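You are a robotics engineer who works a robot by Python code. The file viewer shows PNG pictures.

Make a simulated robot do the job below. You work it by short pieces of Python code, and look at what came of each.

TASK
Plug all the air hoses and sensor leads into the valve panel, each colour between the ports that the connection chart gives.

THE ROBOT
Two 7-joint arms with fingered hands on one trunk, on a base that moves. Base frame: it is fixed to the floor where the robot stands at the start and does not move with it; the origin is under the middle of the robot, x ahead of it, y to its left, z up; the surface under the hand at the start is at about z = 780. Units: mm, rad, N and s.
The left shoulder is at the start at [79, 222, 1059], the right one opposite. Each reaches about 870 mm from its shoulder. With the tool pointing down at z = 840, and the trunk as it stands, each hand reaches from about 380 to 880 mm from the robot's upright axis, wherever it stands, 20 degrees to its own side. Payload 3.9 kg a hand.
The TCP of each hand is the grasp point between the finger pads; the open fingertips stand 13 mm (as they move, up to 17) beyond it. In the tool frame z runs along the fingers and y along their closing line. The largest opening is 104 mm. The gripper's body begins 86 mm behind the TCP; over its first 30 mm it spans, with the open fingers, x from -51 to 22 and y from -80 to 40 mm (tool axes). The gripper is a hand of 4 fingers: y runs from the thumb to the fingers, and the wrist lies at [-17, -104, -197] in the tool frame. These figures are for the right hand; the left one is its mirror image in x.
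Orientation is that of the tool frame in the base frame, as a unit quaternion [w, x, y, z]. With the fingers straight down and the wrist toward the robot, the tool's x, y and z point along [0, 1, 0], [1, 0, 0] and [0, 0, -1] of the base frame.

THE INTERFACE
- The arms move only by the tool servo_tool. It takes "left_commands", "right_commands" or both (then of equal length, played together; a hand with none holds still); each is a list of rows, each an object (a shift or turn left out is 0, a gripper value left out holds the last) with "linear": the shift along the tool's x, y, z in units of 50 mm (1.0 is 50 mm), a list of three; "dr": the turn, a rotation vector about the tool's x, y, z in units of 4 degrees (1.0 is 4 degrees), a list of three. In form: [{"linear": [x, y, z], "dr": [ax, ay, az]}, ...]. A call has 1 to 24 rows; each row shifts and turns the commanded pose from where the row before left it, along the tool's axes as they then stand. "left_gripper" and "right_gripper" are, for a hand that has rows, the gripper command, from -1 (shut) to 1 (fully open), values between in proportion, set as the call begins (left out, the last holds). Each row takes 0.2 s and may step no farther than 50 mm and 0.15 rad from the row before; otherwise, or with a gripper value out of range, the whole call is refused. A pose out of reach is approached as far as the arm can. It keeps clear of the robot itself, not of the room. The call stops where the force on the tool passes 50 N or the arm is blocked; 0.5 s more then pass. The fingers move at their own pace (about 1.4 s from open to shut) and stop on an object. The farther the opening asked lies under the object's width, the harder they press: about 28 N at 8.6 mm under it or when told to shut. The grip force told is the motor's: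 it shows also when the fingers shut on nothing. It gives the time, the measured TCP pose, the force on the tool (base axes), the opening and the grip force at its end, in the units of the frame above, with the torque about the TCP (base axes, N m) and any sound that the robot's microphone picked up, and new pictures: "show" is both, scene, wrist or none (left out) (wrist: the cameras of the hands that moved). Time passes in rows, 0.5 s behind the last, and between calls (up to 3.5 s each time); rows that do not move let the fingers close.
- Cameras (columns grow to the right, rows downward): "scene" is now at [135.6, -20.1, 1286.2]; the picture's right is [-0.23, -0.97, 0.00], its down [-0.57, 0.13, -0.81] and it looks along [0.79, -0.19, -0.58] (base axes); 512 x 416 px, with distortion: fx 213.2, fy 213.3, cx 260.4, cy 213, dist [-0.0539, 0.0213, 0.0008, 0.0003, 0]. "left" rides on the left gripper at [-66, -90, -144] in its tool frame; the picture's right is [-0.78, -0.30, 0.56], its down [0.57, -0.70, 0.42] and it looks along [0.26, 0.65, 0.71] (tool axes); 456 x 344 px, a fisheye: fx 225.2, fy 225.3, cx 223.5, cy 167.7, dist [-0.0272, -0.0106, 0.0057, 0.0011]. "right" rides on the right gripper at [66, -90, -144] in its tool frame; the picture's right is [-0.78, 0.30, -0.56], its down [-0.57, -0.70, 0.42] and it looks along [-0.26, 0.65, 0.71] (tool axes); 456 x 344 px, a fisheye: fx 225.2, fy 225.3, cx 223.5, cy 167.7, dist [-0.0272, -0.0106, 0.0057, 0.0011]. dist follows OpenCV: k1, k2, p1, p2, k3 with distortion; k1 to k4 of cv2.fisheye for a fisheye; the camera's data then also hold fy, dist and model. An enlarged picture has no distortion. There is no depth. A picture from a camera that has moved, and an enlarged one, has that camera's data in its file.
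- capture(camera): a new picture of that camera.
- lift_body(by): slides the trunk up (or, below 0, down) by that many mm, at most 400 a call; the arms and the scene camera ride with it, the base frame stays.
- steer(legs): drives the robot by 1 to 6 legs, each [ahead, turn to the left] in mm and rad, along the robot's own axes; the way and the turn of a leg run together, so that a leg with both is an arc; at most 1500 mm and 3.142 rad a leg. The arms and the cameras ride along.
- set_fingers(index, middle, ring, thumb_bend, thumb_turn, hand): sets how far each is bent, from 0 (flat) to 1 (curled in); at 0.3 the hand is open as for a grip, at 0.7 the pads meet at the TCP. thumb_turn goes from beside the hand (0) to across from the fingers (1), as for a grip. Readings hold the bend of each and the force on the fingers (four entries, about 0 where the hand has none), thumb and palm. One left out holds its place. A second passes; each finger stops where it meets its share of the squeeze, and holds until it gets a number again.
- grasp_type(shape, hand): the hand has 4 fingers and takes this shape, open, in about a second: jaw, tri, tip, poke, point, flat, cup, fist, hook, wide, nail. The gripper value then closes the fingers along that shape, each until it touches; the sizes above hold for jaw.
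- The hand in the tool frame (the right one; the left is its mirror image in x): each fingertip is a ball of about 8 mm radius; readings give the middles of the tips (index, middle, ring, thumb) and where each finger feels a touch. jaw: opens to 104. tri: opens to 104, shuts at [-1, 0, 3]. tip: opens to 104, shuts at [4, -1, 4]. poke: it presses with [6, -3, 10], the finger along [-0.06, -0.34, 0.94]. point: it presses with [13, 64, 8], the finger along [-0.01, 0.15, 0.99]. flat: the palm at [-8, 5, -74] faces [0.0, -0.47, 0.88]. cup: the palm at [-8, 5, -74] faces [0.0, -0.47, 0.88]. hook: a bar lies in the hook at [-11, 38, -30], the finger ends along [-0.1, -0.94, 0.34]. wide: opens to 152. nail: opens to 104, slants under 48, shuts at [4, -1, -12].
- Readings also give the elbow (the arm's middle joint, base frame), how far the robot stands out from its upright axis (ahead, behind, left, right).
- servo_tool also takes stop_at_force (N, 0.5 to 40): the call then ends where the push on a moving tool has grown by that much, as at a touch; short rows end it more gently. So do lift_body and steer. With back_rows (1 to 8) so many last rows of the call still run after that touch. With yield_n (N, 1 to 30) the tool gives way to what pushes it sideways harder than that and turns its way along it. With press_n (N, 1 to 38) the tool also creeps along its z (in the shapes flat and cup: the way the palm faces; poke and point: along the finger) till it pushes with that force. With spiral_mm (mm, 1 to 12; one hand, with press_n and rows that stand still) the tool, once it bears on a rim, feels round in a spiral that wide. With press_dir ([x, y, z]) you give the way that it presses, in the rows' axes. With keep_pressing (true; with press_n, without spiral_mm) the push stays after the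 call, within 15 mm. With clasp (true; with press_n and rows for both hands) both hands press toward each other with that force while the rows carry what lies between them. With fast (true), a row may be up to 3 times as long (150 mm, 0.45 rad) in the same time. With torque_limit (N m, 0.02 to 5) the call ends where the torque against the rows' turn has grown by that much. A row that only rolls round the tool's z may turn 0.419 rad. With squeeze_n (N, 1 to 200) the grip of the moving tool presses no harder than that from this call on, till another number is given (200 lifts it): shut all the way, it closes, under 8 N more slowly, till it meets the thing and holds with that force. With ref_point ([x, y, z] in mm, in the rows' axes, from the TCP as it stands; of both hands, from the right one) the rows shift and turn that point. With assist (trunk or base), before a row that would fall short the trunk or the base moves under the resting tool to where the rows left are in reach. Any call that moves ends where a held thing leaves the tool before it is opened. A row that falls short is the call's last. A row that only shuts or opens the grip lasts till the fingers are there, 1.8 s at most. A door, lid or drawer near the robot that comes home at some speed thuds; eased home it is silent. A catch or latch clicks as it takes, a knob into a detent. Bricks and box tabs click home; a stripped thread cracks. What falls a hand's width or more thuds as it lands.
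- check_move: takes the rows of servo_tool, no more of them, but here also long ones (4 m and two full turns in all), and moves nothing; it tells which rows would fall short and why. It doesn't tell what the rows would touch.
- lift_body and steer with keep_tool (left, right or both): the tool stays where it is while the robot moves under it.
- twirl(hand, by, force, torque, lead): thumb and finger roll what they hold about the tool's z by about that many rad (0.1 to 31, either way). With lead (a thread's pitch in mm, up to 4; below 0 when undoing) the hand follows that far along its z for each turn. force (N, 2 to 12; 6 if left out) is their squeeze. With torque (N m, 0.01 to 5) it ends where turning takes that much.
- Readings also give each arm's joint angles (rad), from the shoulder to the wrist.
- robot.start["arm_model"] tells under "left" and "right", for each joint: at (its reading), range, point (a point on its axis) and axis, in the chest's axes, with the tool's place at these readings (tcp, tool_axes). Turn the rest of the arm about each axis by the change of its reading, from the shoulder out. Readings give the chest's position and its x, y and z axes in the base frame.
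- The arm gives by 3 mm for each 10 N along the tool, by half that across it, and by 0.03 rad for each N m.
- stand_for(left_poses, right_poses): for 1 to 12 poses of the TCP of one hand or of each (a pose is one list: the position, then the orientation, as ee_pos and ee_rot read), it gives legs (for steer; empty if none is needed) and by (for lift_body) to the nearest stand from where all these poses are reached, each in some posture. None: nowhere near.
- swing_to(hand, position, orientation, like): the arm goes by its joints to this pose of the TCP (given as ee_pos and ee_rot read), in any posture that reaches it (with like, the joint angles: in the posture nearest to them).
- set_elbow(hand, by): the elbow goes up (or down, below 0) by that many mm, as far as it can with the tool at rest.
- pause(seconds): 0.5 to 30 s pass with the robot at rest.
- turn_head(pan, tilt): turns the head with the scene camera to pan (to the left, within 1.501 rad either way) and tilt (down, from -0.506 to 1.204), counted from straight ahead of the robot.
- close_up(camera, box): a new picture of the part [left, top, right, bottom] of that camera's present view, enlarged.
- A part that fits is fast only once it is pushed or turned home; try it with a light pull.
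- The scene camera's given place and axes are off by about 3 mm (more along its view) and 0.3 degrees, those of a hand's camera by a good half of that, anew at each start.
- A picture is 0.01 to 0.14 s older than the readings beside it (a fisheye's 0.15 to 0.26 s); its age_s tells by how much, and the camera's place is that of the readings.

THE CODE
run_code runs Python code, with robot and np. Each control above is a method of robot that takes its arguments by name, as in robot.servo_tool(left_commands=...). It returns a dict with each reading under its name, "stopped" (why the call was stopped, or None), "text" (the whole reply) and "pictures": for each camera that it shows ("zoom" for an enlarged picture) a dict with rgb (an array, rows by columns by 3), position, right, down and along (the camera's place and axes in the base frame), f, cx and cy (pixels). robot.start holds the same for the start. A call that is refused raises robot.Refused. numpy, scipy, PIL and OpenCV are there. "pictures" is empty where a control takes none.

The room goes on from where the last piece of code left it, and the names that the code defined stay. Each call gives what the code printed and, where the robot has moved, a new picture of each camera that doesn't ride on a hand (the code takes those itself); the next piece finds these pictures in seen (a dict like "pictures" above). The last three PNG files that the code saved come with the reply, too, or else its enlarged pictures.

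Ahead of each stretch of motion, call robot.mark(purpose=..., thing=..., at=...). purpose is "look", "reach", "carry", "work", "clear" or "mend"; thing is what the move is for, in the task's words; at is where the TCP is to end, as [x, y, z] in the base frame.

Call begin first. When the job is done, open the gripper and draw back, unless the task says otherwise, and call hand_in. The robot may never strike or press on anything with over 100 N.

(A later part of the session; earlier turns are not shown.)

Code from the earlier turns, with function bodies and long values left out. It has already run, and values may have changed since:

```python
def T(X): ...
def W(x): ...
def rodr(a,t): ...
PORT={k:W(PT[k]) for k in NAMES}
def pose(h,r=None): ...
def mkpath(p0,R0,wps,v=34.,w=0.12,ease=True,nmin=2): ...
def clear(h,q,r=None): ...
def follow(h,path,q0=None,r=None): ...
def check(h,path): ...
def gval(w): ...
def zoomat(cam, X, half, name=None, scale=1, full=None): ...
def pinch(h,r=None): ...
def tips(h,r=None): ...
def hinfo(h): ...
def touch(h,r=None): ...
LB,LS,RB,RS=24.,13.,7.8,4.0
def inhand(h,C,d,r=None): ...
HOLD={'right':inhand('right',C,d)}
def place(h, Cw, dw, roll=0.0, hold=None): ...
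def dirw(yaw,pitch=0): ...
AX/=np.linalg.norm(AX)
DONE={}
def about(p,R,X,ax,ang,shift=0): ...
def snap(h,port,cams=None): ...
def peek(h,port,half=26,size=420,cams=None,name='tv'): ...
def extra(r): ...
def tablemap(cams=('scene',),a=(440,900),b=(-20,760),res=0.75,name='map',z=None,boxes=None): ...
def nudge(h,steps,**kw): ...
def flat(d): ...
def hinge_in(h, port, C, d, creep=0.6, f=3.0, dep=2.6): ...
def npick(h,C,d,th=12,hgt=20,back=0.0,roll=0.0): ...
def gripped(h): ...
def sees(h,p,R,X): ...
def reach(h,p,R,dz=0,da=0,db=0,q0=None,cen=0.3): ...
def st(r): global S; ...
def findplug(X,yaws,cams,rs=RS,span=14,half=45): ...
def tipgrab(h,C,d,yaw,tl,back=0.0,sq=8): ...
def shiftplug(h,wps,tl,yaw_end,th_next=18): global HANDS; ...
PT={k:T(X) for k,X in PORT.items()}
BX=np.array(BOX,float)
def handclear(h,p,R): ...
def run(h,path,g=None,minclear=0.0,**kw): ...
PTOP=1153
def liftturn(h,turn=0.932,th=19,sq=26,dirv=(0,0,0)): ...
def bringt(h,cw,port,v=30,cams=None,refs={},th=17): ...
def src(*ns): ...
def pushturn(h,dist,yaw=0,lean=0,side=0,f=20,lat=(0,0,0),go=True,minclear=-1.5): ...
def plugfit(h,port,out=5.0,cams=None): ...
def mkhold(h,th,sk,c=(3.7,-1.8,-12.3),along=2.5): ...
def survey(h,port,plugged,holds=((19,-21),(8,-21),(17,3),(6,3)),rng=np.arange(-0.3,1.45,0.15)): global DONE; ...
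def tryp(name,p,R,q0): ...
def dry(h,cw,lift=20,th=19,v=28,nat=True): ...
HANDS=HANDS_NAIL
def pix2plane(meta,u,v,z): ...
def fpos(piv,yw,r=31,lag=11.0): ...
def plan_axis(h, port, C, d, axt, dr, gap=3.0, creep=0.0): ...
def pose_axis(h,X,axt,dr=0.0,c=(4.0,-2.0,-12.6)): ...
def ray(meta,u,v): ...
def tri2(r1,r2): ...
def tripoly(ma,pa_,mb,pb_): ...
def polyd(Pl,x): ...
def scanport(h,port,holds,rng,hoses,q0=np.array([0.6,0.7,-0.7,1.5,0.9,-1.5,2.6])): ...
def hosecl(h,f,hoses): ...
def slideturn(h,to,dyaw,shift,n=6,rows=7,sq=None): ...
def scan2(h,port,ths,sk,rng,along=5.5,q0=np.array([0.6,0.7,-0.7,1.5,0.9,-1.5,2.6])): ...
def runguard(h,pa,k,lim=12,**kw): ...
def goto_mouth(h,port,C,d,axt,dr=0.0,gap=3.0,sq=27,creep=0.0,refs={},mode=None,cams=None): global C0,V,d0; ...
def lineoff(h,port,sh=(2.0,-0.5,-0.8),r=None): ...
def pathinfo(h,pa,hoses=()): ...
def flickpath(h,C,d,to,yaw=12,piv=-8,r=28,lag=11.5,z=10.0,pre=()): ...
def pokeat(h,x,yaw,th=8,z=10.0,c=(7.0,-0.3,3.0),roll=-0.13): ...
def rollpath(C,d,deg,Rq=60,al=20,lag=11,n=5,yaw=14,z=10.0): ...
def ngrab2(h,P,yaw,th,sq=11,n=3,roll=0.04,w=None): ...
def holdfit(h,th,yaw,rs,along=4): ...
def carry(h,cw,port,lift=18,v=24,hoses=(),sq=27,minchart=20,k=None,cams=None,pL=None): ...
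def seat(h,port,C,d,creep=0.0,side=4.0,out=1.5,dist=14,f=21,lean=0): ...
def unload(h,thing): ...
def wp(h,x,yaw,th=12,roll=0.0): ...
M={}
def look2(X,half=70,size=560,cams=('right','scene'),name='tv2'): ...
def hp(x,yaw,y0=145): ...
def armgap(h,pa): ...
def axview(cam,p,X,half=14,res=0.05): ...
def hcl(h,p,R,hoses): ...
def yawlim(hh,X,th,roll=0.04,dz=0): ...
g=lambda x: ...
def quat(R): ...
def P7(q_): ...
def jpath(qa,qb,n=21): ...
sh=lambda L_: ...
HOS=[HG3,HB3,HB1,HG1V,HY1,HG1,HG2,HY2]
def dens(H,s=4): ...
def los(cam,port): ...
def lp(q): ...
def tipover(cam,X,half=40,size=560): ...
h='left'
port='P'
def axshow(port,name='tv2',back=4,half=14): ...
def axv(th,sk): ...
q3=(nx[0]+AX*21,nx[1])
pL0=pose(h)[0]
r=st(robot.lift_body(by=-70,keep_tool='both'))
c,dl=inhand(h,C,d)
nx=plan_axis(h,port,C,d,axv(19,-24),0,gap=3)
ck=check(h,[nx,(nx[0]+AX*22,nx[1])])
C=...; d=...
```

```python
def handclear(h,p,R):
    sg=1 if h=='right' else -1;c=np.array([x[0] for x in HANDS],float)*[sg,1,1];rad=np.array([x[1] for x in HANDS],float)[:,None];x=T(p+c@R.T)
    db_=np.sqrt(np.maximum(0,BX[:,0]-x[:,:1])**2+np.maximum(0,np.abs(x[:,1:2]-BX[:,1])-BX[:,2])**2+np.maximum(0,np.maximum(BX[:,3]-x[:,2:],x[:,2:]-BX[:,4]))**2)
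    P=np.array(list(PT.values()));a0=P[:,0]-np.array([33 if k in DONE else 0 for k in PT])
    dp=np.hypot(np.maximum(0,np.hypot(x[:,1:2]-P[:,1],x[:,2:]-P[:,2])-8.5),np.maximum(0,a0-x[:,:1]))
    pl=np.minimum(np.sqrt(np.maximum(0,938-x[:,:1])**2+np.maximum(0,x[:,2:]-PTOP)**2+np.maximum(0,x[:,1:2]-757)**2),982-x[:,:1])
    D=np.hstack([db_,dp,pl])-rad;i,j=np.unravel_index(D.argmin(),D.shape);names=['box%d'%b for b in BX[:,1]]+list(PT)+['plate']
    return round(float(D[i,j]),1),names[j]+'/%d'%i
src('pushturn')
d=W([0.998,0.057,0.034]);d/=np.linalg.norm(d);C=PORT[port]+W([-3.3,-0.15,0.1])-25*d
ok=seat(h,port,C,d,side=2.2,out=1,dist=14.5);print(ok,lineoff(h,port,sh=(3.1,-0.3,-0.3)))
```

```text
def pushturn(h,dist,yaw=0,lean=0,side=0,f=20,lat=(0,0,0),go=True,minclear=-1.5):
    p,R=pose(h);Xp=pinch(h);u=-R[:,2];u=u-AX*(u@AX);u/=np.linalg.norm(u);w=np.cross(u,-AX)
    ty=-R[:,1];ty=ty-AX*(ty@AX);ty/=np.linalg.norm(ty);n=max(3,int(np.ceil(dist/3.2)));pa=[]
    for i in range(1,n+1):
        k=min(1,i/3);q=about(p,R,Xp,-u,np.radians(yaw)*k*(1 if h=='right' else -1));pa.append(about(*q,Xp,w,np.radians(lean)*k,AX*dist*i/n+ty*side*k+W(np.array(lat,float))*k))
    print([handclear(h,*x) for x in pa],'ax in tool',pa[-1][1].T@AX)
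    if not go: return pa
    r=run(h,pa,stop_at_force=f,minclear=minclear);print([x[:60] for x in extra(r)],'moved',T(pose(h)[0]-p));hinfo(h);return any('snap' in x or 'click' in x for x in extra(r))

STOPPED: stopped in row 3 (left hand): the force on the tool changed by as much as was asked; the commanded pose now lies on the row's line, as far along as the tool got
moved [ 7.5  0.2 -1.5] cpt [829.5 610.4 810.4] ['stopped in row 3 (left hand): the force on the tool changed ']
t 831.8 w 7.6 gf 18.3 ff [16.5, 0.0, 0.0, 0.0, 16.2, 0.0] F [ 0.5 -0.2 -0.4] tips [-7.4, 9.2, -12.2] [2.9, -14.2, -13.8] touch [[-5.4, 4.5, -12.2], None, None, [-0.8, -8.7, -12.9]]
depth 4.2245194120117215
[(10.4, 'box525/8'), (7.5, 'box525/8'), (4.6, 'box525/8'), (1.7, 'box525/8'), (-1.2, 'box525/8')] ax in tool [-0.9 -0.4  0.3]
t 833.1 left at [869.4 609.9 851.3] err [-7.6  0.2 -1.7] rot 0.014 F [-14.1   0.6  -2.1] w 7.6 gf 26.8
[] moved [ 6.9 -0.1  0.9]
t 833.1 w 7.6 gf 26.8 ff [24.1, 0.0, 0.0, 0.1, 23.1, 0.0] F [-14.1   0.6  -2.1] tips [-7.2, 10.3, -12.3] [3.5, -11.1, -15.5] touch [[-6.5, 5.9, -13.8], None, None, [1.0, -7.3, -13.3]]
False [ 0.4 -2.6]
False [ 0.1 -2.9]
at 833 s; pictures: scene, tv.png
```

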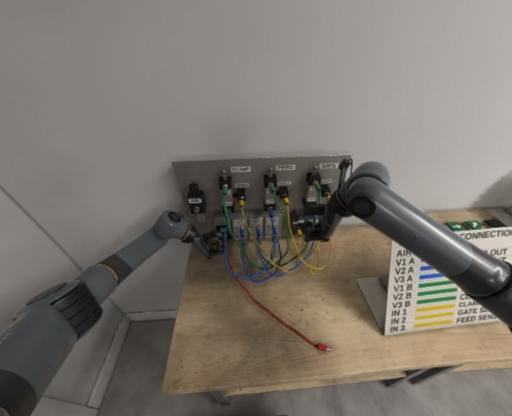

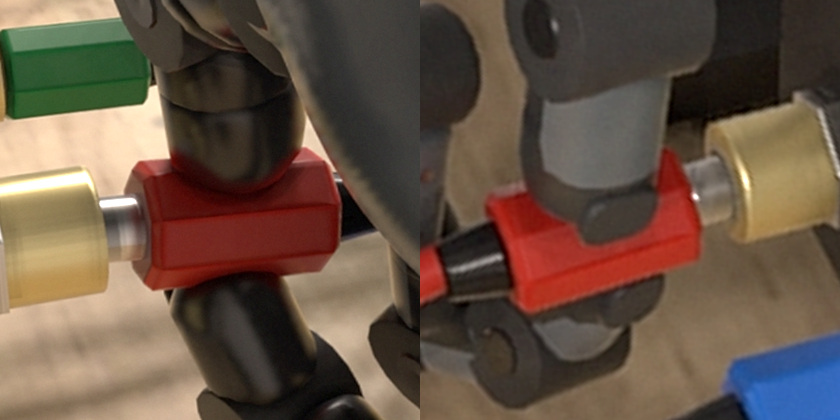

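```python
r=nudge(h,[(1,0,0.9),(1.7,0,0.3),(1.8,0,0)],stop_at_force=10);print(lineoff(h,port,sh=(3.1,-0.3,-0.3)));peek(h,port)
```

```text
moved [1.7 0.5 0.7] cpt [872.3 625.8 849.5] []
t 834.0 w 7.5 gf 26.6 ff [25.6, 0.1, 0.0, 0.0, 23.6, 0.0] F [-19.5   1.1  -2.8] tips [-7.8, 9.7, -12.3] [5.3, -11.1, -14.9] touch [[-5.3, 5.6, -13.2], None, None, [3.1, -5.0, -14.7]]
[ 2.8 -1.6]
at 834 s; pictures: scene, tv.png
```

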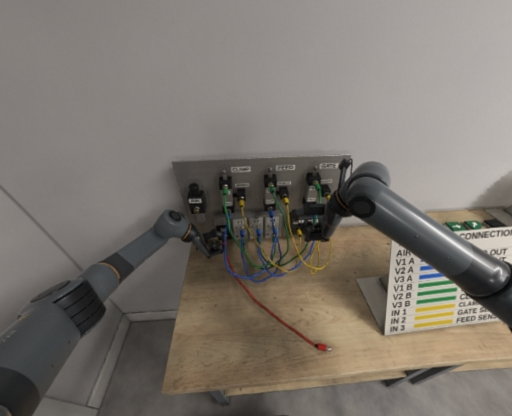

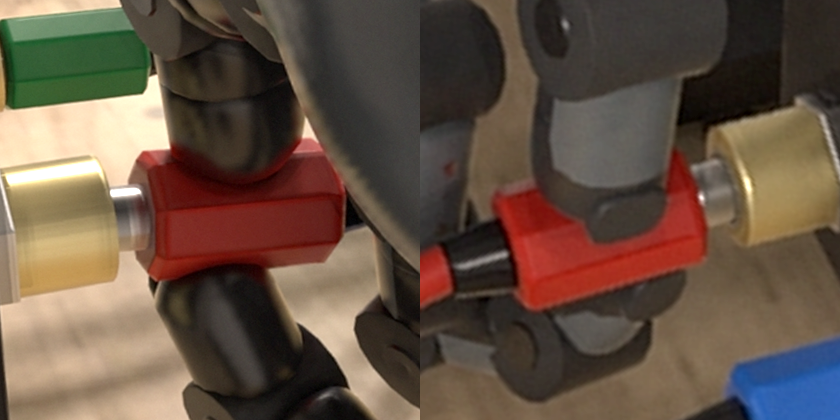

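```python
V={cam:zoomat(cam,PORT[port]-AX*8,36) for cam in ('left','right')};axshow(port,back=6,half=28)
r=st(robot.pause(seconds=1.0));hinfo(h);print(lineoff(h,port,sh=(3.1,-0.3,-0.3)),T(S['left_ft_torque']).tolist(),T(pose(h)[0]),tips(h)[[0,3]],touch(h))
```

```text
left down is [0.0, 0.52, -0.86] mm/px 0.1
right down is [0.0, 0.74, 0.68] mm/px 0.1
t 835.0 w 7.5 gf 27.2 ff [25.7, 0.0, 0.1, 0.0, 24.0, 0.0] F [-19.9   1.9  -3.2] tips [-7.8, 9.7, -12.3] [5.0, -10.5, -15.1] touch [[-5.5, 6.1, -12.6], None, None, [3.0, -5.7, -14.7]]
[ 1.2 -0.6] [-0.06136251779088167, 0.03917449949091541, 0.29] [871.4 610.4 852. ] [[870.4 625.3 842.9]
 [866.5 621.8 866.4]] [array([869.8, 624.5, 847.1]), None, None, array([866.5, 622.5, 861.3])]
at 835 s; pictures: scene, tv2.png
```

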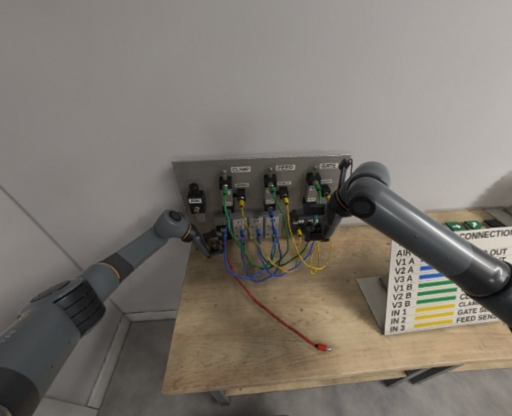

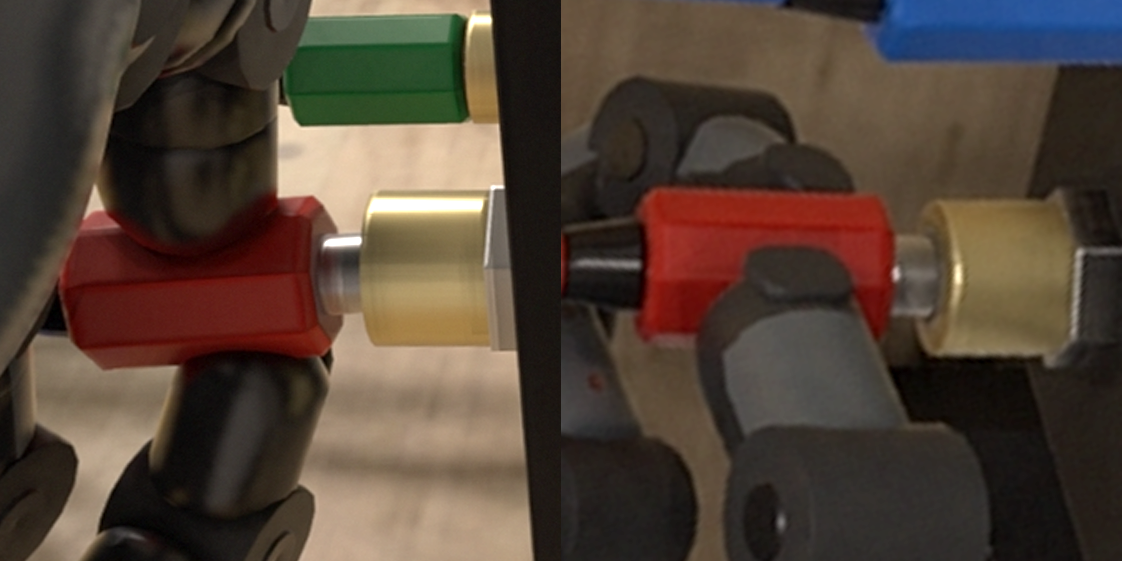

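```python
p,R=pose(h);Xp=pinch(h);bax=W([0,1,0])
print('nose goes',T(rodr(bax,0.05)@AX).round(3).tolist())
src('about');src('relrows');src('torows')
```

```text
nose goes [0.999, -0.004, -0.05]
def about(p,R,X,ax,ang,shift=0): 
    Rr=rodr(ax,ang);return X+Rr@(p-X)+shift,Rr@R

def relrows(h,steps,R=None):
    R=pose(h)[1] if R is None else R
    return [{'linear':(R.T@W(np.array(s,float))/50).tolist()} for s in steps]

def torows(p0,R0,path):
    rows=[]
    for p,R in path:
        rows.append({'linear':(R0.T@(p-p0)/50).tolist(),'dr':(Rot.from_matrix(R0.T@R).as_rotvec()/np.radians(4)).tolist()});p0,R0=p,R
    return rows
at 835 s; pictures: none, as the robot has not moved
```

```python
pa=[about(p,R,Xp,bax,an,W(s)) for an,s in ((0.03,(0.5,0,0.2)),(0.05,(1.7,0,0.3)),(0.05,(3.2,0,0.3)))]
print([handclear(h,*x) for x in pa],T(pa[-1][0]+pa[-1][1]@[-68,-95,-150]))
r=run(h,pa,stop_at_force=8,minclear=-2);print(extra(r));hinfo(h);print(lineoff(h,port,sh=(3.1,-0.3,-0.3)))
V={cam:zoomat(cam,PORT[port]-AX*8,36) for cam in ('left','right')};axshow(port,back=6,half=28)
```

```text
[(1.1, 'plate/11'), (-1.1, 'plate/11'), (-2.2, 'plate/11')] [928.1 768.1 943.8]
Traceback (most recent call last):
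  File "code438", line 3, in <module>
    r=run(h,pa,stop_at_force=8,minclear=-2);print(extra(r));hinfo(h);print(lineoff(h,port,sh=(3.1,-0.3,-0.3)))
  File "code220", line 14, in run
    if m[0]<min(minclear,c0-1): raise Halt('clearance %s at row %d'%(m,c.index(m)))
                                ^^^^^^^^^^^^^^^^^^^^^^^^^^^^^^^^^^^^^^^^^^^^^^^^^^^
Halt: clearance (-2.2, 'plate/11') at row 2
at 835 s; pictures: none, as the robot has not moved
```

```python
Xc=p+R@[-68,-95,-150];look2(Xc,half=50,size=520,cams=('scene','right'),name='tv');print(T(Xc))
m=M['scene']
def pix2a(meta,u,v,a):
    X,ex,ey,half,size,pos=meta;P=X+ex*(u/(size-1)*2-1)*half+ey*(v/(size-1)*2-1)*half;p0=T(pos);dd=T(P)-p0;return p0+dd*(a-p0[0])/dd[0]
print([pix2a(m,u,100,938).round() for u in (280,300,320,340)])
```

```text
[920.4 768.1 946.2]
[array([938., 771., 972.]), array([938., 767., 973.]), array([938., 763., 974.]), array([938., 759., 975.])]
at 835 s; pictures: tv.png
```

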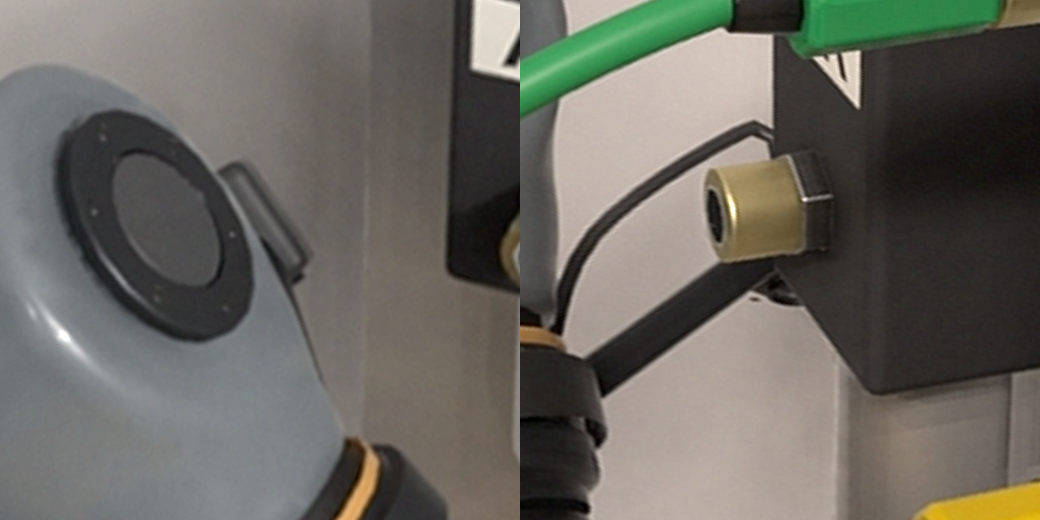

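```python
r=run(h,pa,stop_at_force=8,minclear=-4);print(extra(r));hinfo(h);print(lineoff(h,port,sh=(3.1,-0.3,-0.3)))
V={cam:zoomat(cam,PORT[port]-AX*8,36) for cam in ('left','right')};axshow(port,back=6,half=28)
```

```text
t 836.1 left at [876.1 610.9 852.6] err [1.6 0.6 0.4] rot 0.003 F [-17.1   1.5  -2. ] w 7.4 gf 27.0
['heard: snap']
t 836.1 w 7.4 gf 27.0 ff [25.5, 0.0, 0.0, 0.0, 24.3, 0.0] F [-17.1   1.5  -2. ] tips [-7.8, 9.7, -12.3] [5.0, -10.5, -15.1] touch [[-6.5, 5.9, -12.7], None, None, [2.5, -6.5, -14.1]]
[ 2.7 -0.8]
left down is [0.0, 0.5, -0.86] mm/px 0.1
right down is [0.0, 0.74, 0.68] mm/px 0.1
at 836 s; pictures: scene, tv2.png
```

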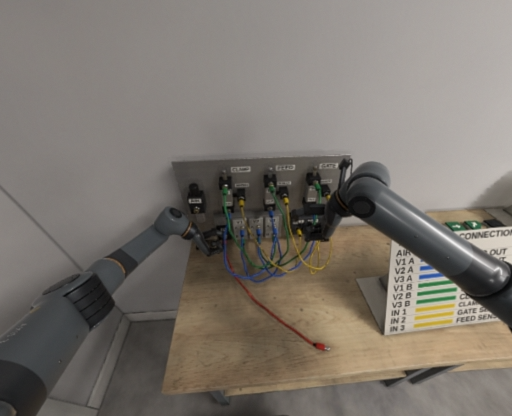

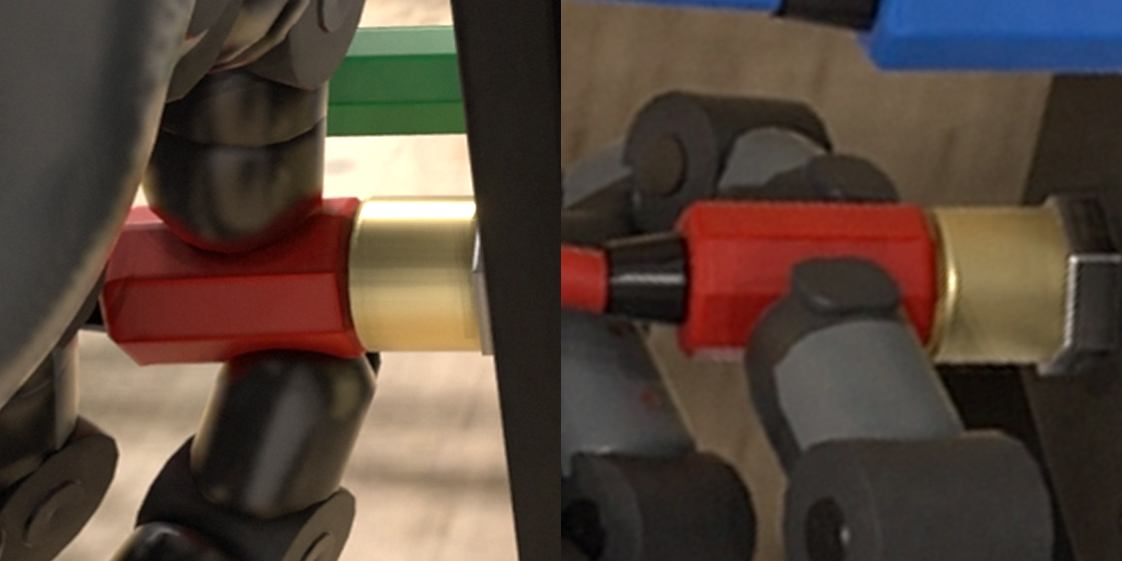

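```python
DONE['P']='red'
tablemap(('scene',),a=(440,800),b=(200,700),res=0.75)
Cr,dr_=findplug(W([512,338,789]),(-85,-105,-125),('scene',),span=16);yaw=np.degrees(np.arctan2(T(dr_)[1],T(dr_)[0]))
p,R=pose(h);p0=p-AX*8
pg,Rg=npick(h,Cr,dirw(yaw),th=20,hgt=24,back=5,roll=0.04)
vias=[wp(h,(770,685,895),-3,18,1.25),wp(h,(630,610,950),-42,18,0.7),wp(h,(535,410,885),yaw+12,19,0.15)]
pa=mkpath(p0,R,[(p0+W([-26,11,3]),R)]+vias+[(pg,Rg)])
f=follow(h,pa);print(pathinfo(h,pa,HOS),hosecl(h,f,HOS),min(armgap(h,pa)),[handclear(h,*x) for x in pa[:4]],f[-1][0].round(2))
mkhold(h,20,-22,along=4,c=(4,-2,-12))
cwA=[((540,400,850),yaw+10,-0.1),((585,580,950),-55,-0.6),((680,700,1005),-15,-1.05),((780,712,1000),-2,-1.18),((838,700,994),0,-1.2)]
pc_=mkpath(pg,Rg,[place(h,W(x),dirw(y),r_) for x,y,r_ in cwA]+[place(h,PORT['AIR']-AX*6,AX,-1.2)])
print(check(h,pa)[:200]);print(check(h,pa+pc_)[:200]);print(hosecl(h,follow(h,pa+pc_),HOS)[len(pa):])
```

```text
plug [512.4 350.3 789. ] yaw -109.7 pitch -0.6 [0.7]
{'chart': 179, 'table': 21, 'panel': (66.1, 'P/0'), 'hose': 43, 'err': 0, 'n': 25} [62, 72, 68, 67, 60, 52, 46, 43, 49, 59, 61, 65, 68, 71, 78, 88, 99, 103, 111, 125, 141, 151, 148, 148, 148] 124 [(10.5, 'P/0'), (32.4, 'P/8'), (66.1, 'P/0'), (87.6, 'box700/11')] [ 1.2  0.2 -1.6  1.8 -2.7  1.3 -1. ]
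every row is in reach
every row is in reach
[146, 142, 131, 113, 103, 101, 102, 93, 91, 92, 95, 99, 101, 106, 112, 117, 120, 120, 114, 110, 109, 98, 89, 90, 92]
at 836 s; pictures: scene, map.png, tv.png
```

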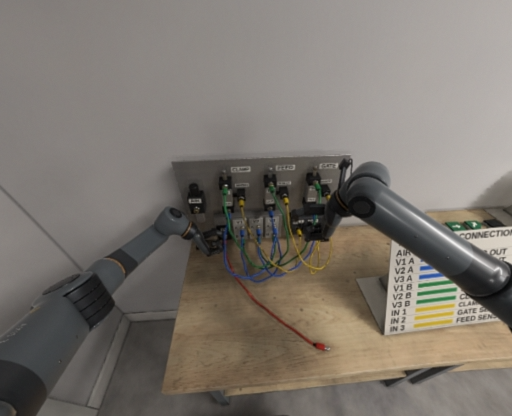

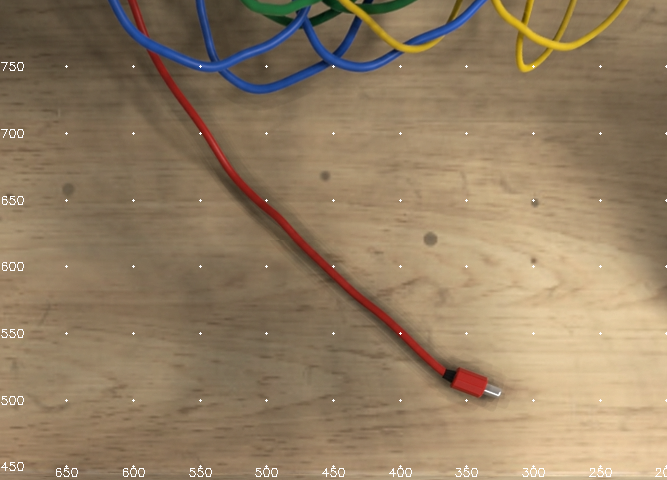

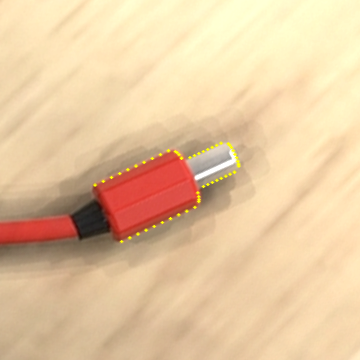

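```python
unload(h,'red hose plug in P')
p0,R=pose(h)
robot.mark(purpose='reach',thing='free plug of the red hose',at=pg.tolist())
run(h,[(p0,R)]*2+mkpath(p0,R,[(p0+W([-22,18,2]),R)]+vias+[(pg,Rg)]),g=gval(26),squeeze_n=11);hinfo(h);print(S['left_joint angles'])
C,d=findplug(Cr,(yaw,),('left',),span=8);peek(h,'P',cams=('right','scene'),name='tv2')
```

```text
moved [-1.2 -2.4 -0.4] cpt [860.7 628.1 854.5] []
t 836.7 w 7.3 gf 27.3 ff [27.2, 0.0, 0.0, 0.1, 25.5, 0.0] F [-1.6 -1.  -1.2] tips [-8.2, 9.9, -12.1] [4.6, -10.5, -14.5] touch [[-5.7, 6.2, -12.0], None, None, [1.6, -5.7, -15.5]]
t 843.8 left at [514.9 356.3 797.3] err [ 1.7  1.1 -1.2] rot 0.009 F [-0.4 -0.2  0.1] w 25.9 gf 0.1
t 843.8 w 25.9 gf 0.1 ff [0.0, 0.0, 0.1, 0.0, 0.1, 0.1] F [-0.4 -0.2  0.1] tips [-9.0, 20.3, -12.0] [0.2, -20.7, -12.6] touch None
[1.183, 0.222, -1.655, 1.789, -2.705, 1.307, -0.951]
plug [510.9 348.2 788.7] yaw -110.5 pitch 0.0 [0.6]
at 844 s; pictures: scene, tv.png, tv2.png
```

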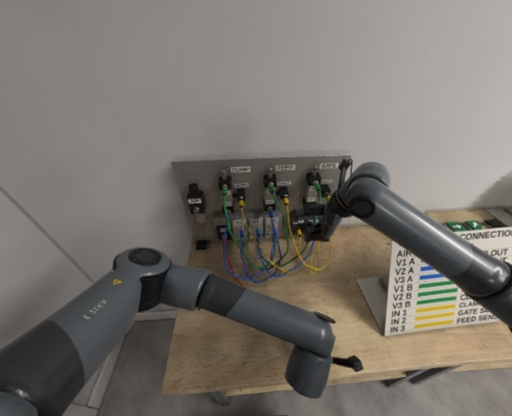

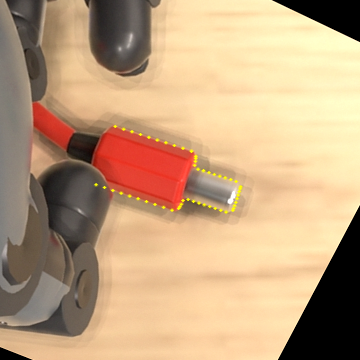

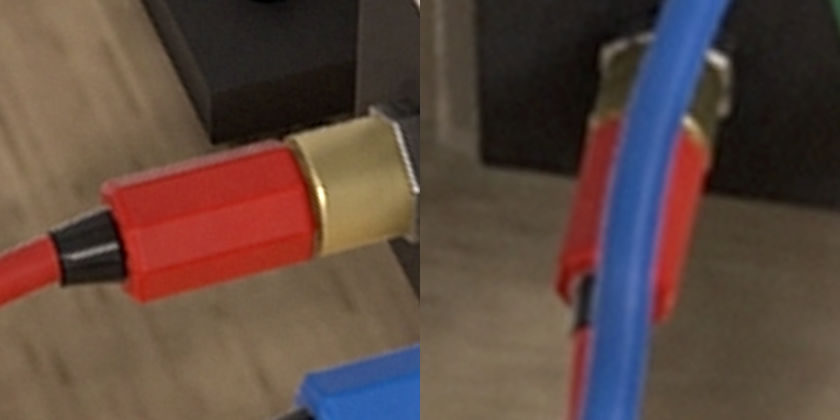

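```python
P=C-5.5*flat(d);yw=-110
robot.mark(purpose='reach',thing='free plug of the red hose',at=npick(h,P,dirw(yw),th=21,hgt=1)[0].tolist())
ngrab2(h,P,yw,21)
print(gripped(h));C,d=holdfit(h,21,yw,RS)
port='AIR';mkhold(h,20,-22,along=4.5,c=(4,-2,-12))
for ro in (0.9,1.05,1.2,1.35):
    q_=place(h,PORT[port]-AX*9,AX,-ro);qq,e,lim=reach(h,*q_,cen=0.02,q0=np.array([0.9,0.9,-1.1,1.0,-1.0,1.1,-1.1]));print(ro,handclear(h,*q_),T(q_[0]+q_[1]@[-68,-95,-150]),'e%.0f'%e,qq.round(2))
```

```text
t 844.8 left at [511.1 354.8 776.3] err [-0.8  1.5  0.8] rot 0.005 F [-0.1  0.1  0.3] w 25.9 gf 0.1
t 845.4 w 26.0 gf 0.1 ff [1.9, 0.0, 0.1, 0.0, 0.0, 0.0] F [0.1 0.5 2.3] tips [-9.0, 20.3, -12.0] [0.2, -20.7, -12.6] touch [[-4.1, 19.6, -4.9], None, None, None]
 [533.4 348.1 788.4] [492.7 358.3 789.7] [array([532. , 350.4, 780.2]), None, None, None] [522.3 361.4 773.8]
t 847.8 w 9.7 gf 10.9 ff [10.7, 0.0, 0.0, 0.1, 11.0, 0.0] F [ 1.1 -0.4  2.7] tips [-7.7, 9.9, -11.2] [0.4, -15.9, -13.7] touch [[-5.8, 5.9, -11.9], None, None, [-2.1, -9.7, -11.9]]
 [522.6 349.4 787. ] [497.2 358.6 789. ] [array([518.7, 351.5, 787.4]), None, None, array([503.2, 355.5, 787.6])] [512.5 347.  773.6]
tips apart 27.2 z [787. 789.]
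True
plug [511.3 352.4 787.6] yaw -117.7 pitch 0.1 [0.4] ['left']
[ -5.1  -1.5 -11.7] [-0.84, -0.44, 0.34]
plug centre from the pinch: along 0.8, outward 0.2
0.9 (8.3, 'box700/8') [ 910.8  788.3 1142.9] e0 [ 1.2  1.  -1.3  1.2 -1.3  1.2 -0.7]
1.05 (8.2, 'box700/8') [ 910.9  809.7 1128.1] e0 [ 1.1  1.1 -1.2  1.1 -1.2  1.2 -0.8]
1.2 (8.2, 'box700/8') [ 910.9  828.6 1110.2] e0 [ 1.   1.1 -1.1  1.1 -1.   1.2 -0.9]
1.35 (8.2, 'box700/8') [ 911.   844.6 1089.7] e0 [ 0.9  1.  -1.1  1.1 -0.9  1.2 -1.1]
at 848 s; pictures: scene, tv.png
```

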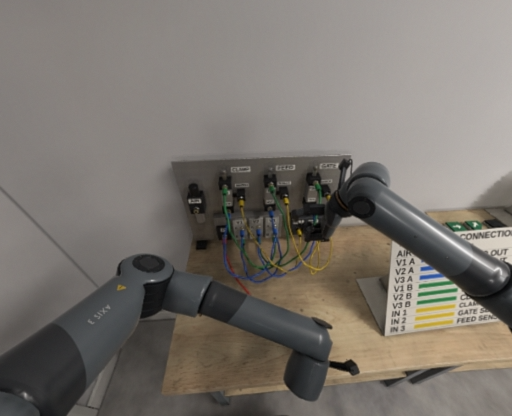

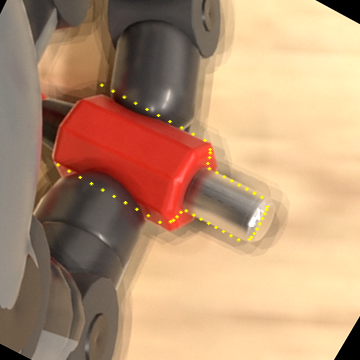

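```python
mkhold(h,20,-22,along=3.5,c=(4,-2,-12))
cwA=[((528,395,845),-102,-0.08),((565,560,950),-62,-0.45),((665,690,1010),-18,-0.95),((775,708,1002),-2,-1.17),((838,700,994),0,-1.2)]
C,d=carry(h,cwA,port,lift=16,hoses=HOS);print(S['left_joint angles']);axshow(port,back=22,half=28)
```

```text
{'chart': 178, 'table': 10, 'panel': (35.5, 'AIR/8'), 'hose': 89, 'err': 0, 'n': 28} every row is in reach
t 854.5 left at [835.4 686.5 986.3] err [ 1.  -1.7 -2.7] rot 0.004 F [-0.3  0.2  0.3] w 8.6 gf 11.8
t 854.5 w 8.6 gf 11.8 ff [12.4, 0.1, 0.1, 0.0, 12.4, 0.0] F [-0.3  0.2  0.3] tips [-7.9, 9.5, -12.0] [-0.7, -15.6, -13.7] touch [[-6.0, 5.1, -12.1], None, None, [-2.0, -10.4, -13.0]]
{'chart': (543, 'hand'), 'table': 174, 'panel': -14, 'elb': array([ 479.,  969., 1181.])}
left cyl [ 3.9 -0.4  0.6] 0.68 ring [ 4.5 -1.5  1.9] 0.14 cyl
right cyl [ 2.3 -0.   1.3] 0.81 ring [1.9 0.1 1.3] 0.35 cyl
axis [0.978 0.191 0.088] hold [ -5.6   0.2 -14.5] [-0.914 -0.384  0.133] [0.7 0.6] tip-port [-22.8   6.1  -1.5]
plug centre from the pinch: along -0.3, outward -1.9
[0.913, 1.115, -1.004, 1.283, -1.124, 1.173, -0.864]
left down is [0.0, 0.65, -0.76] mm/px 0.1
right down is [0.0, 0.46, 0.89] mm/px 0.1
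at 855 s; pictures: scene, tv.png, tv2.png
```

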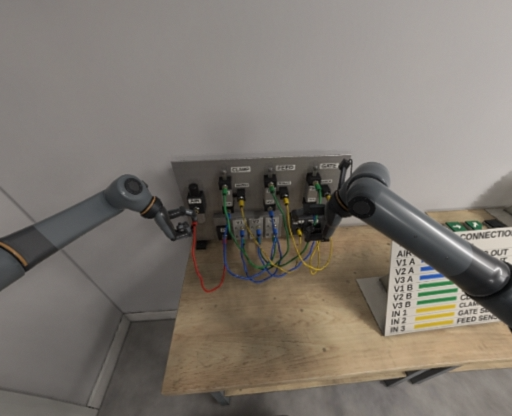

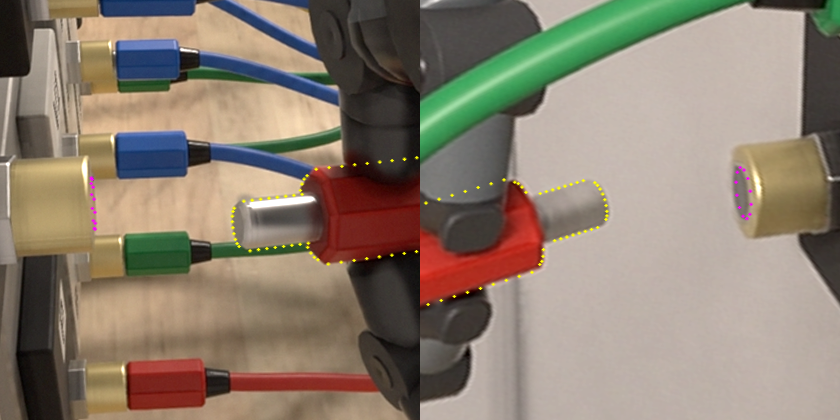

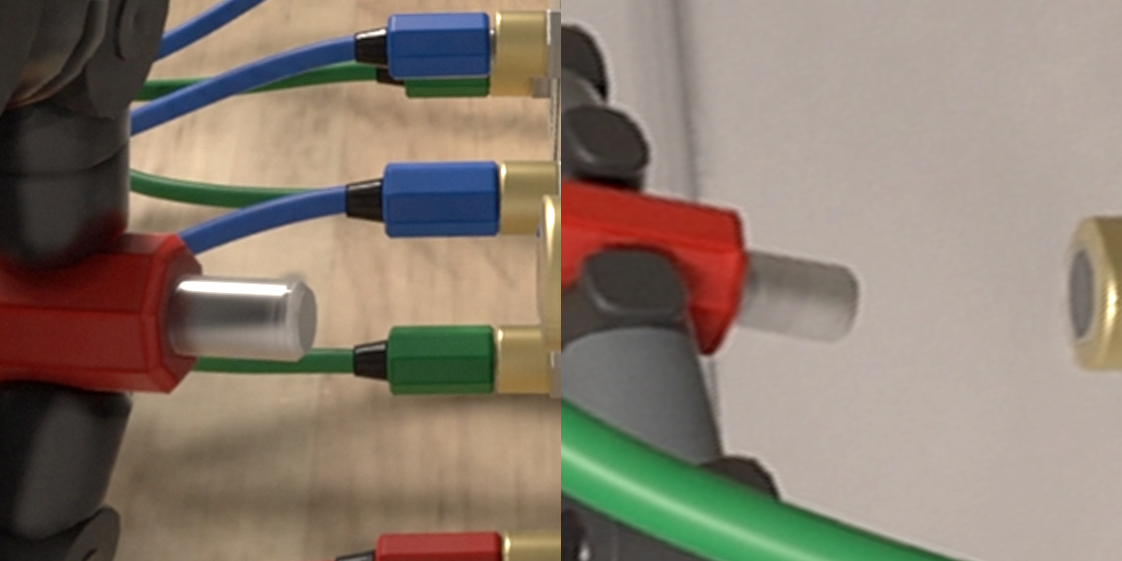

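```python
axt=axv(10.5,-22.5);nx=plan_axis(h,port,C,d,axt,0,gap=3);q_=(nx[0]+AX*22,nx[1]);ck=check(h,[nx,q_]);ca=T(q_[0]+q_[1]@[-68,-95,-150]);print(ck[:200],ca,follow(h,[nx,q_])[-1][0].round(2),clear(h,follow(h,[nx,q_])[-1][0]))
if 'every' in ck and ca[0]<960: C,d=goto_mouth(h,port,C,d,axt,0.0,gap=3.5);axshow(port)
```

```text
every row is in reach [ 944.9  815.4 1107.5] [ 1.1  0.9 -1.1  0.8 -1.1  1.4 -1.1] {'chart': (556, 'hand'), 'table': 179, 'panel': -81, 'elb': array([ 530.,  910., 1180.])}
at home (3.4, 'box700/9') cam [ 937.9  815.4 1107.5] chart (554, 'hand')
t 855.7 left at [852.5 686.7 989.8] err [0.8 2.4 0.3] rot 0.010 F [-0.3  0.2 -0.6] w 8.6 gf 12.3
t 855.7 w 8.6 gf 12.3 ff [12.3, 0.0, 0.0, 0.1, 12.2, 0.0] F [-0.3  0.2 -0.6] tips [-7.9, 9.5, -12.0] [-0.7, -15.6, -13.7] touch [[-6.6, 5.4, -11.6], None, None, [-1.7, -10.0, -13.3]]
left cyl [ 3.1 -1.8  0.8] 0.65 ring [-3.8  1.3  0.1] 0.25 cyl
right cyl [ 2.7 -0.3  1.1] 0.79 ring [ 2.3 -0.1  1.1] 0.43 cyl
axis [0.998 0.054 0.015] hold [ -5.6  -0.8 -13.5] [-0.917 -0.381  0.12 ] [0.7 0.5] tip-port [-2.2  1.5  0.4]
plug centre from the pinch: along 0.2, outward -0.9
left down is [0.0, 0.67, -0.74] mm/px 0.05
right down is [0.0, 0.46, 0.89] mm/px 0.05
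at 856 s; pictures: scene, tv.png, tv2.png
```

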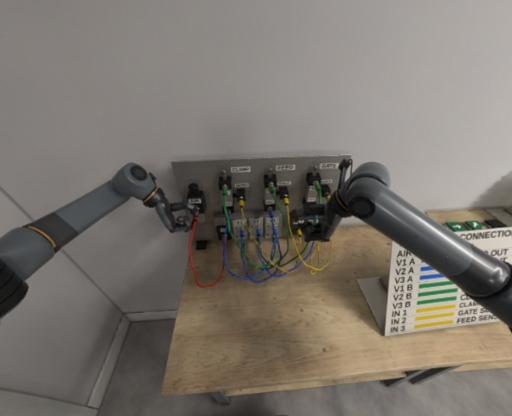

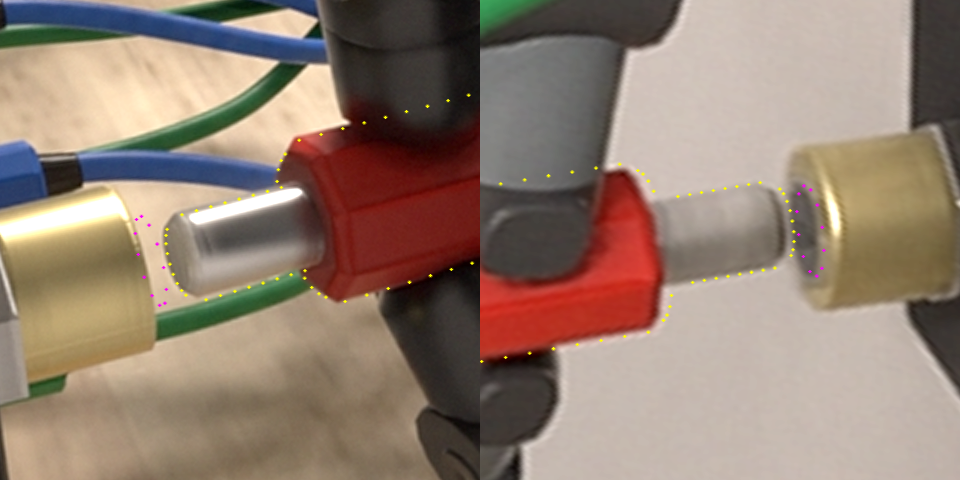

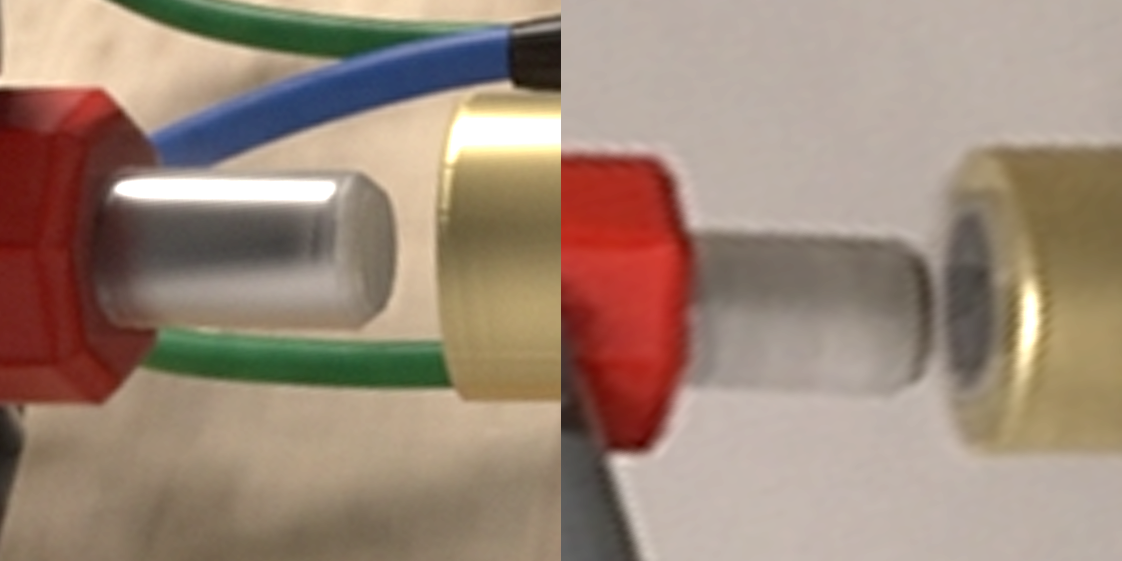

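```python
d=W([0.999,0.04,0.015]);d/=np.linalg.norm(d);C=PORT[port]+W([-3.3,0.85,0.55])-25*d
robot.mark(purpose='work',thing='red plug into AIR',at=(pose(h)[0]+AX*16).tolist())
g_=3.3;p0=pose(h)[0];r,lat=hinge_in(h,port,C,d,creep=0,dep=6.0,f=4.0);went=T(pose(h)[0]-p0)[0]-g_
if went<2.3 and S[h+'_grip_force']<14: print('entry unsure')
else:
    zt=T(pose(h)[1][:,2]);zt[0]=0;zt/=np.linalg.norm(zt)
    ok=pushturn(h,15,0,2,2.5,f=21,lat=zt*1+lat*0.7,minclear=-8);print(ok,lineoff(h,port,sh=(3.1,-1.0,0.8)))
V={cam:zoomat(cam,PORT[port]-AX*8,36) for cam in ('left','right')};axshow(port,back=6,half=28)
```

```text
STOPPED: stopped in row 3 (left hand): the force on the tool changed by as much as was asked; the commanded pose now lies on the row's line, as far along as the tool got
moved [ 6.8  0.4 -0.5] cpt [ 846.7  668.7 1000.1] ['stopped in row 3 (left hand): the force on the tool changed ']
t 857.1 w 8.5 gf 18.9 ff [16.9, 0.1, 0.0, 0.1, 16.2, 0.1] F [-0.4 -0.6 -1.5] tips [-7.9, 9.5, -12.0] [-0.2, -14.3, -14.4] touch [[-5.7, 4.5, -12.6], None, None, [-2.2, -9.0, -14.3]]
depth 3.4524695226878115
[(8.6, 'box700/9'), (6.0, 'box700/9'), (3.4, 'box700/9'), (0.4, 'box700/9'), (-2.6, 'box700/9')] ax in tool [-0.9 -0.4  0.2]
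t 858.5 left at [866.9 685.7 990.1] err [-7.8 -0.3 -1.5] rot 0.012 F [-14.8   1.9  -1.7] w 8.1 gf 26.8
[] moved [ 7.6 -1.4  0.8]
t 858.5 w 8.1 gf 26.8 ff [25.0, 0.0, 0.0, 0.1, 22.8, 0.0] F [-14.8   1.9  -1.7] tips [-9.0, 9.9, -11.4] [1.8, -11.8, -15.5] touch [[-5.4, 6.3, -12.9], None, None, [-0.4, -6.9, -14.6]]
False [ 0.8 -3. ]
left down is [0.0, 0.67, -0.74] mm/px 0.1
right down is [0.0, 0.47, 0.89] mm/px 0.1
at 859 s; pictures: scene, tv2.png
```

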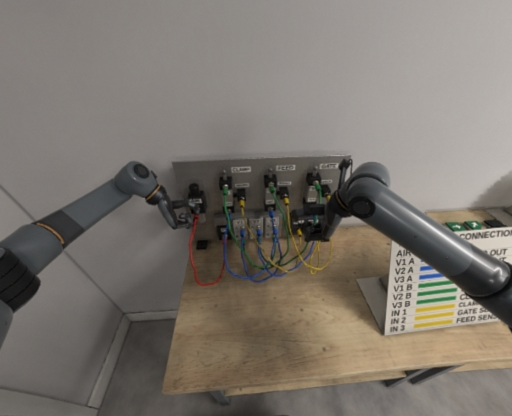

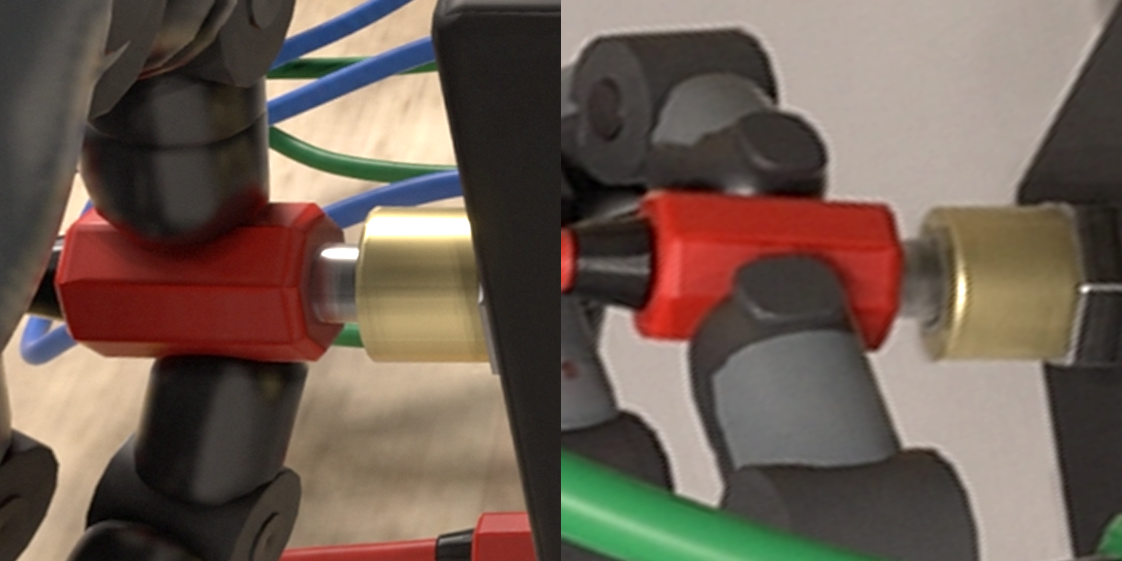

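```python
p,R=pose(h);Xp=pinch(h)
pa=[about(p,R,Xp,bax,an,W(s)) for an,s in ((0.015,(1.0,0.7,0.6)),(0.025,(2.8,0.9,0.8)),(0.025,(4.8,0.9,0.8)))]
print([handclear(h,*x) for x in pa])
r=run(h,pa,stop_at_force=10,minclear=-4);print(extra(r));hinfo(h);print(lineoff(h,port,sh=(3.1,-1.0,0.8)))
V={cam:zoomat(cam,PORT[port]-AX*8,36) for cam in ('left','right')};axshow(port,back=6,half=28)
```

```text
[(2.9, 'box700/9'), (0.6, 'box700/9'), (-1.4, 'box700/9')]
t 859.6 left at [872.7 686.8 990.1] err [ 1.1  0.2 -0.8] rot 0.008 F [-13.2   1.8  -2.3] w 7.6 gf 27.2
['heard: snap']
t 859.6 w 7.6 gf 27.2 ff [25.5, 0.0, 0.1, 0.0, 22.6, 0.0] F [-13.2   1.8  -2.3] tips [-9.0, 9.9, -11.4] [3.4, -10.2, -15.0] touch [[-6.0, 5.9, -11.9], None, None, [0.3, -6.7, -14.6]]
[ 2.5 -3.4]
left down is [0.0, 0.67, -0.74] mm/px 0.1
right down is [0.0, 0.47, 0.88] mm/px 0.1
at 860 s; pictures: scene, tv2.png
```

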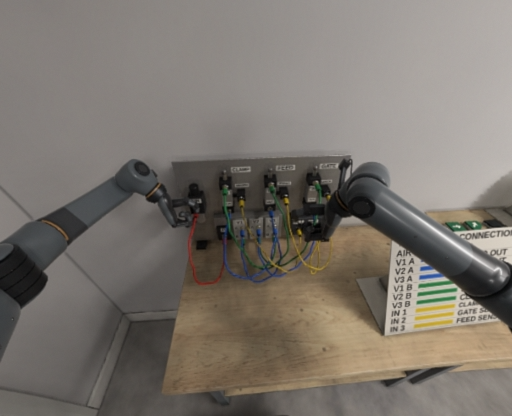

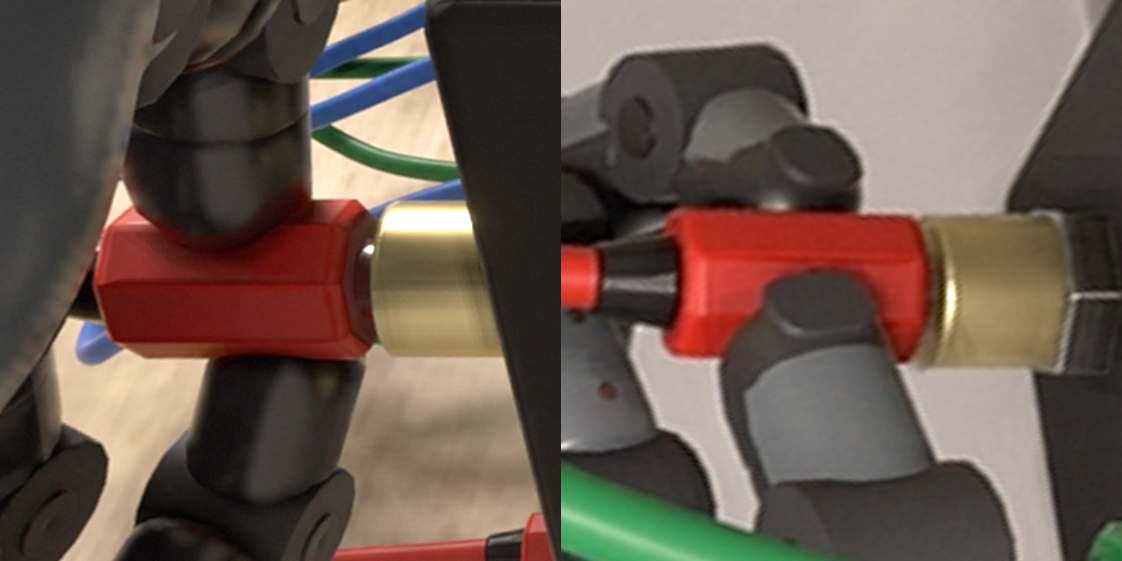

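```python
r=nudge(h,[(1,0,0),(1.2,0,0)],stop_at_force=7);print(lineoff(h,port,sh=(3.1,-1.0,0.8)))
V={cam:zoomat(cam,PORT[port]-AX*8,36) for cam in ('left','right')};axshow(port,back=6,half=28)
```

```text
moved [ 0.5 -0.1  0.2] cpt [874.2 703.8 989.4] []
t 860.4 w 7.5 gf 26.9 ff [26.2, 0.1, 0.0, 0.0, 21.3, 0.0] F [-14.8   0.5  -5.8] tips [-9.0, 9.9, -11.4] [3.4, -10.2, -15.0] touch [[-5.8, 6.4, -12.0], None, None, [2.4, -6.3, -14.7]]
[3.9 0.9]
left down is [0.0, 0.66, -0.75] mm/px 0.1
right down is [0.0, 0.47, 0.88] mm/px 0.1
at 860 s; pictures: scene, tv2.png
```

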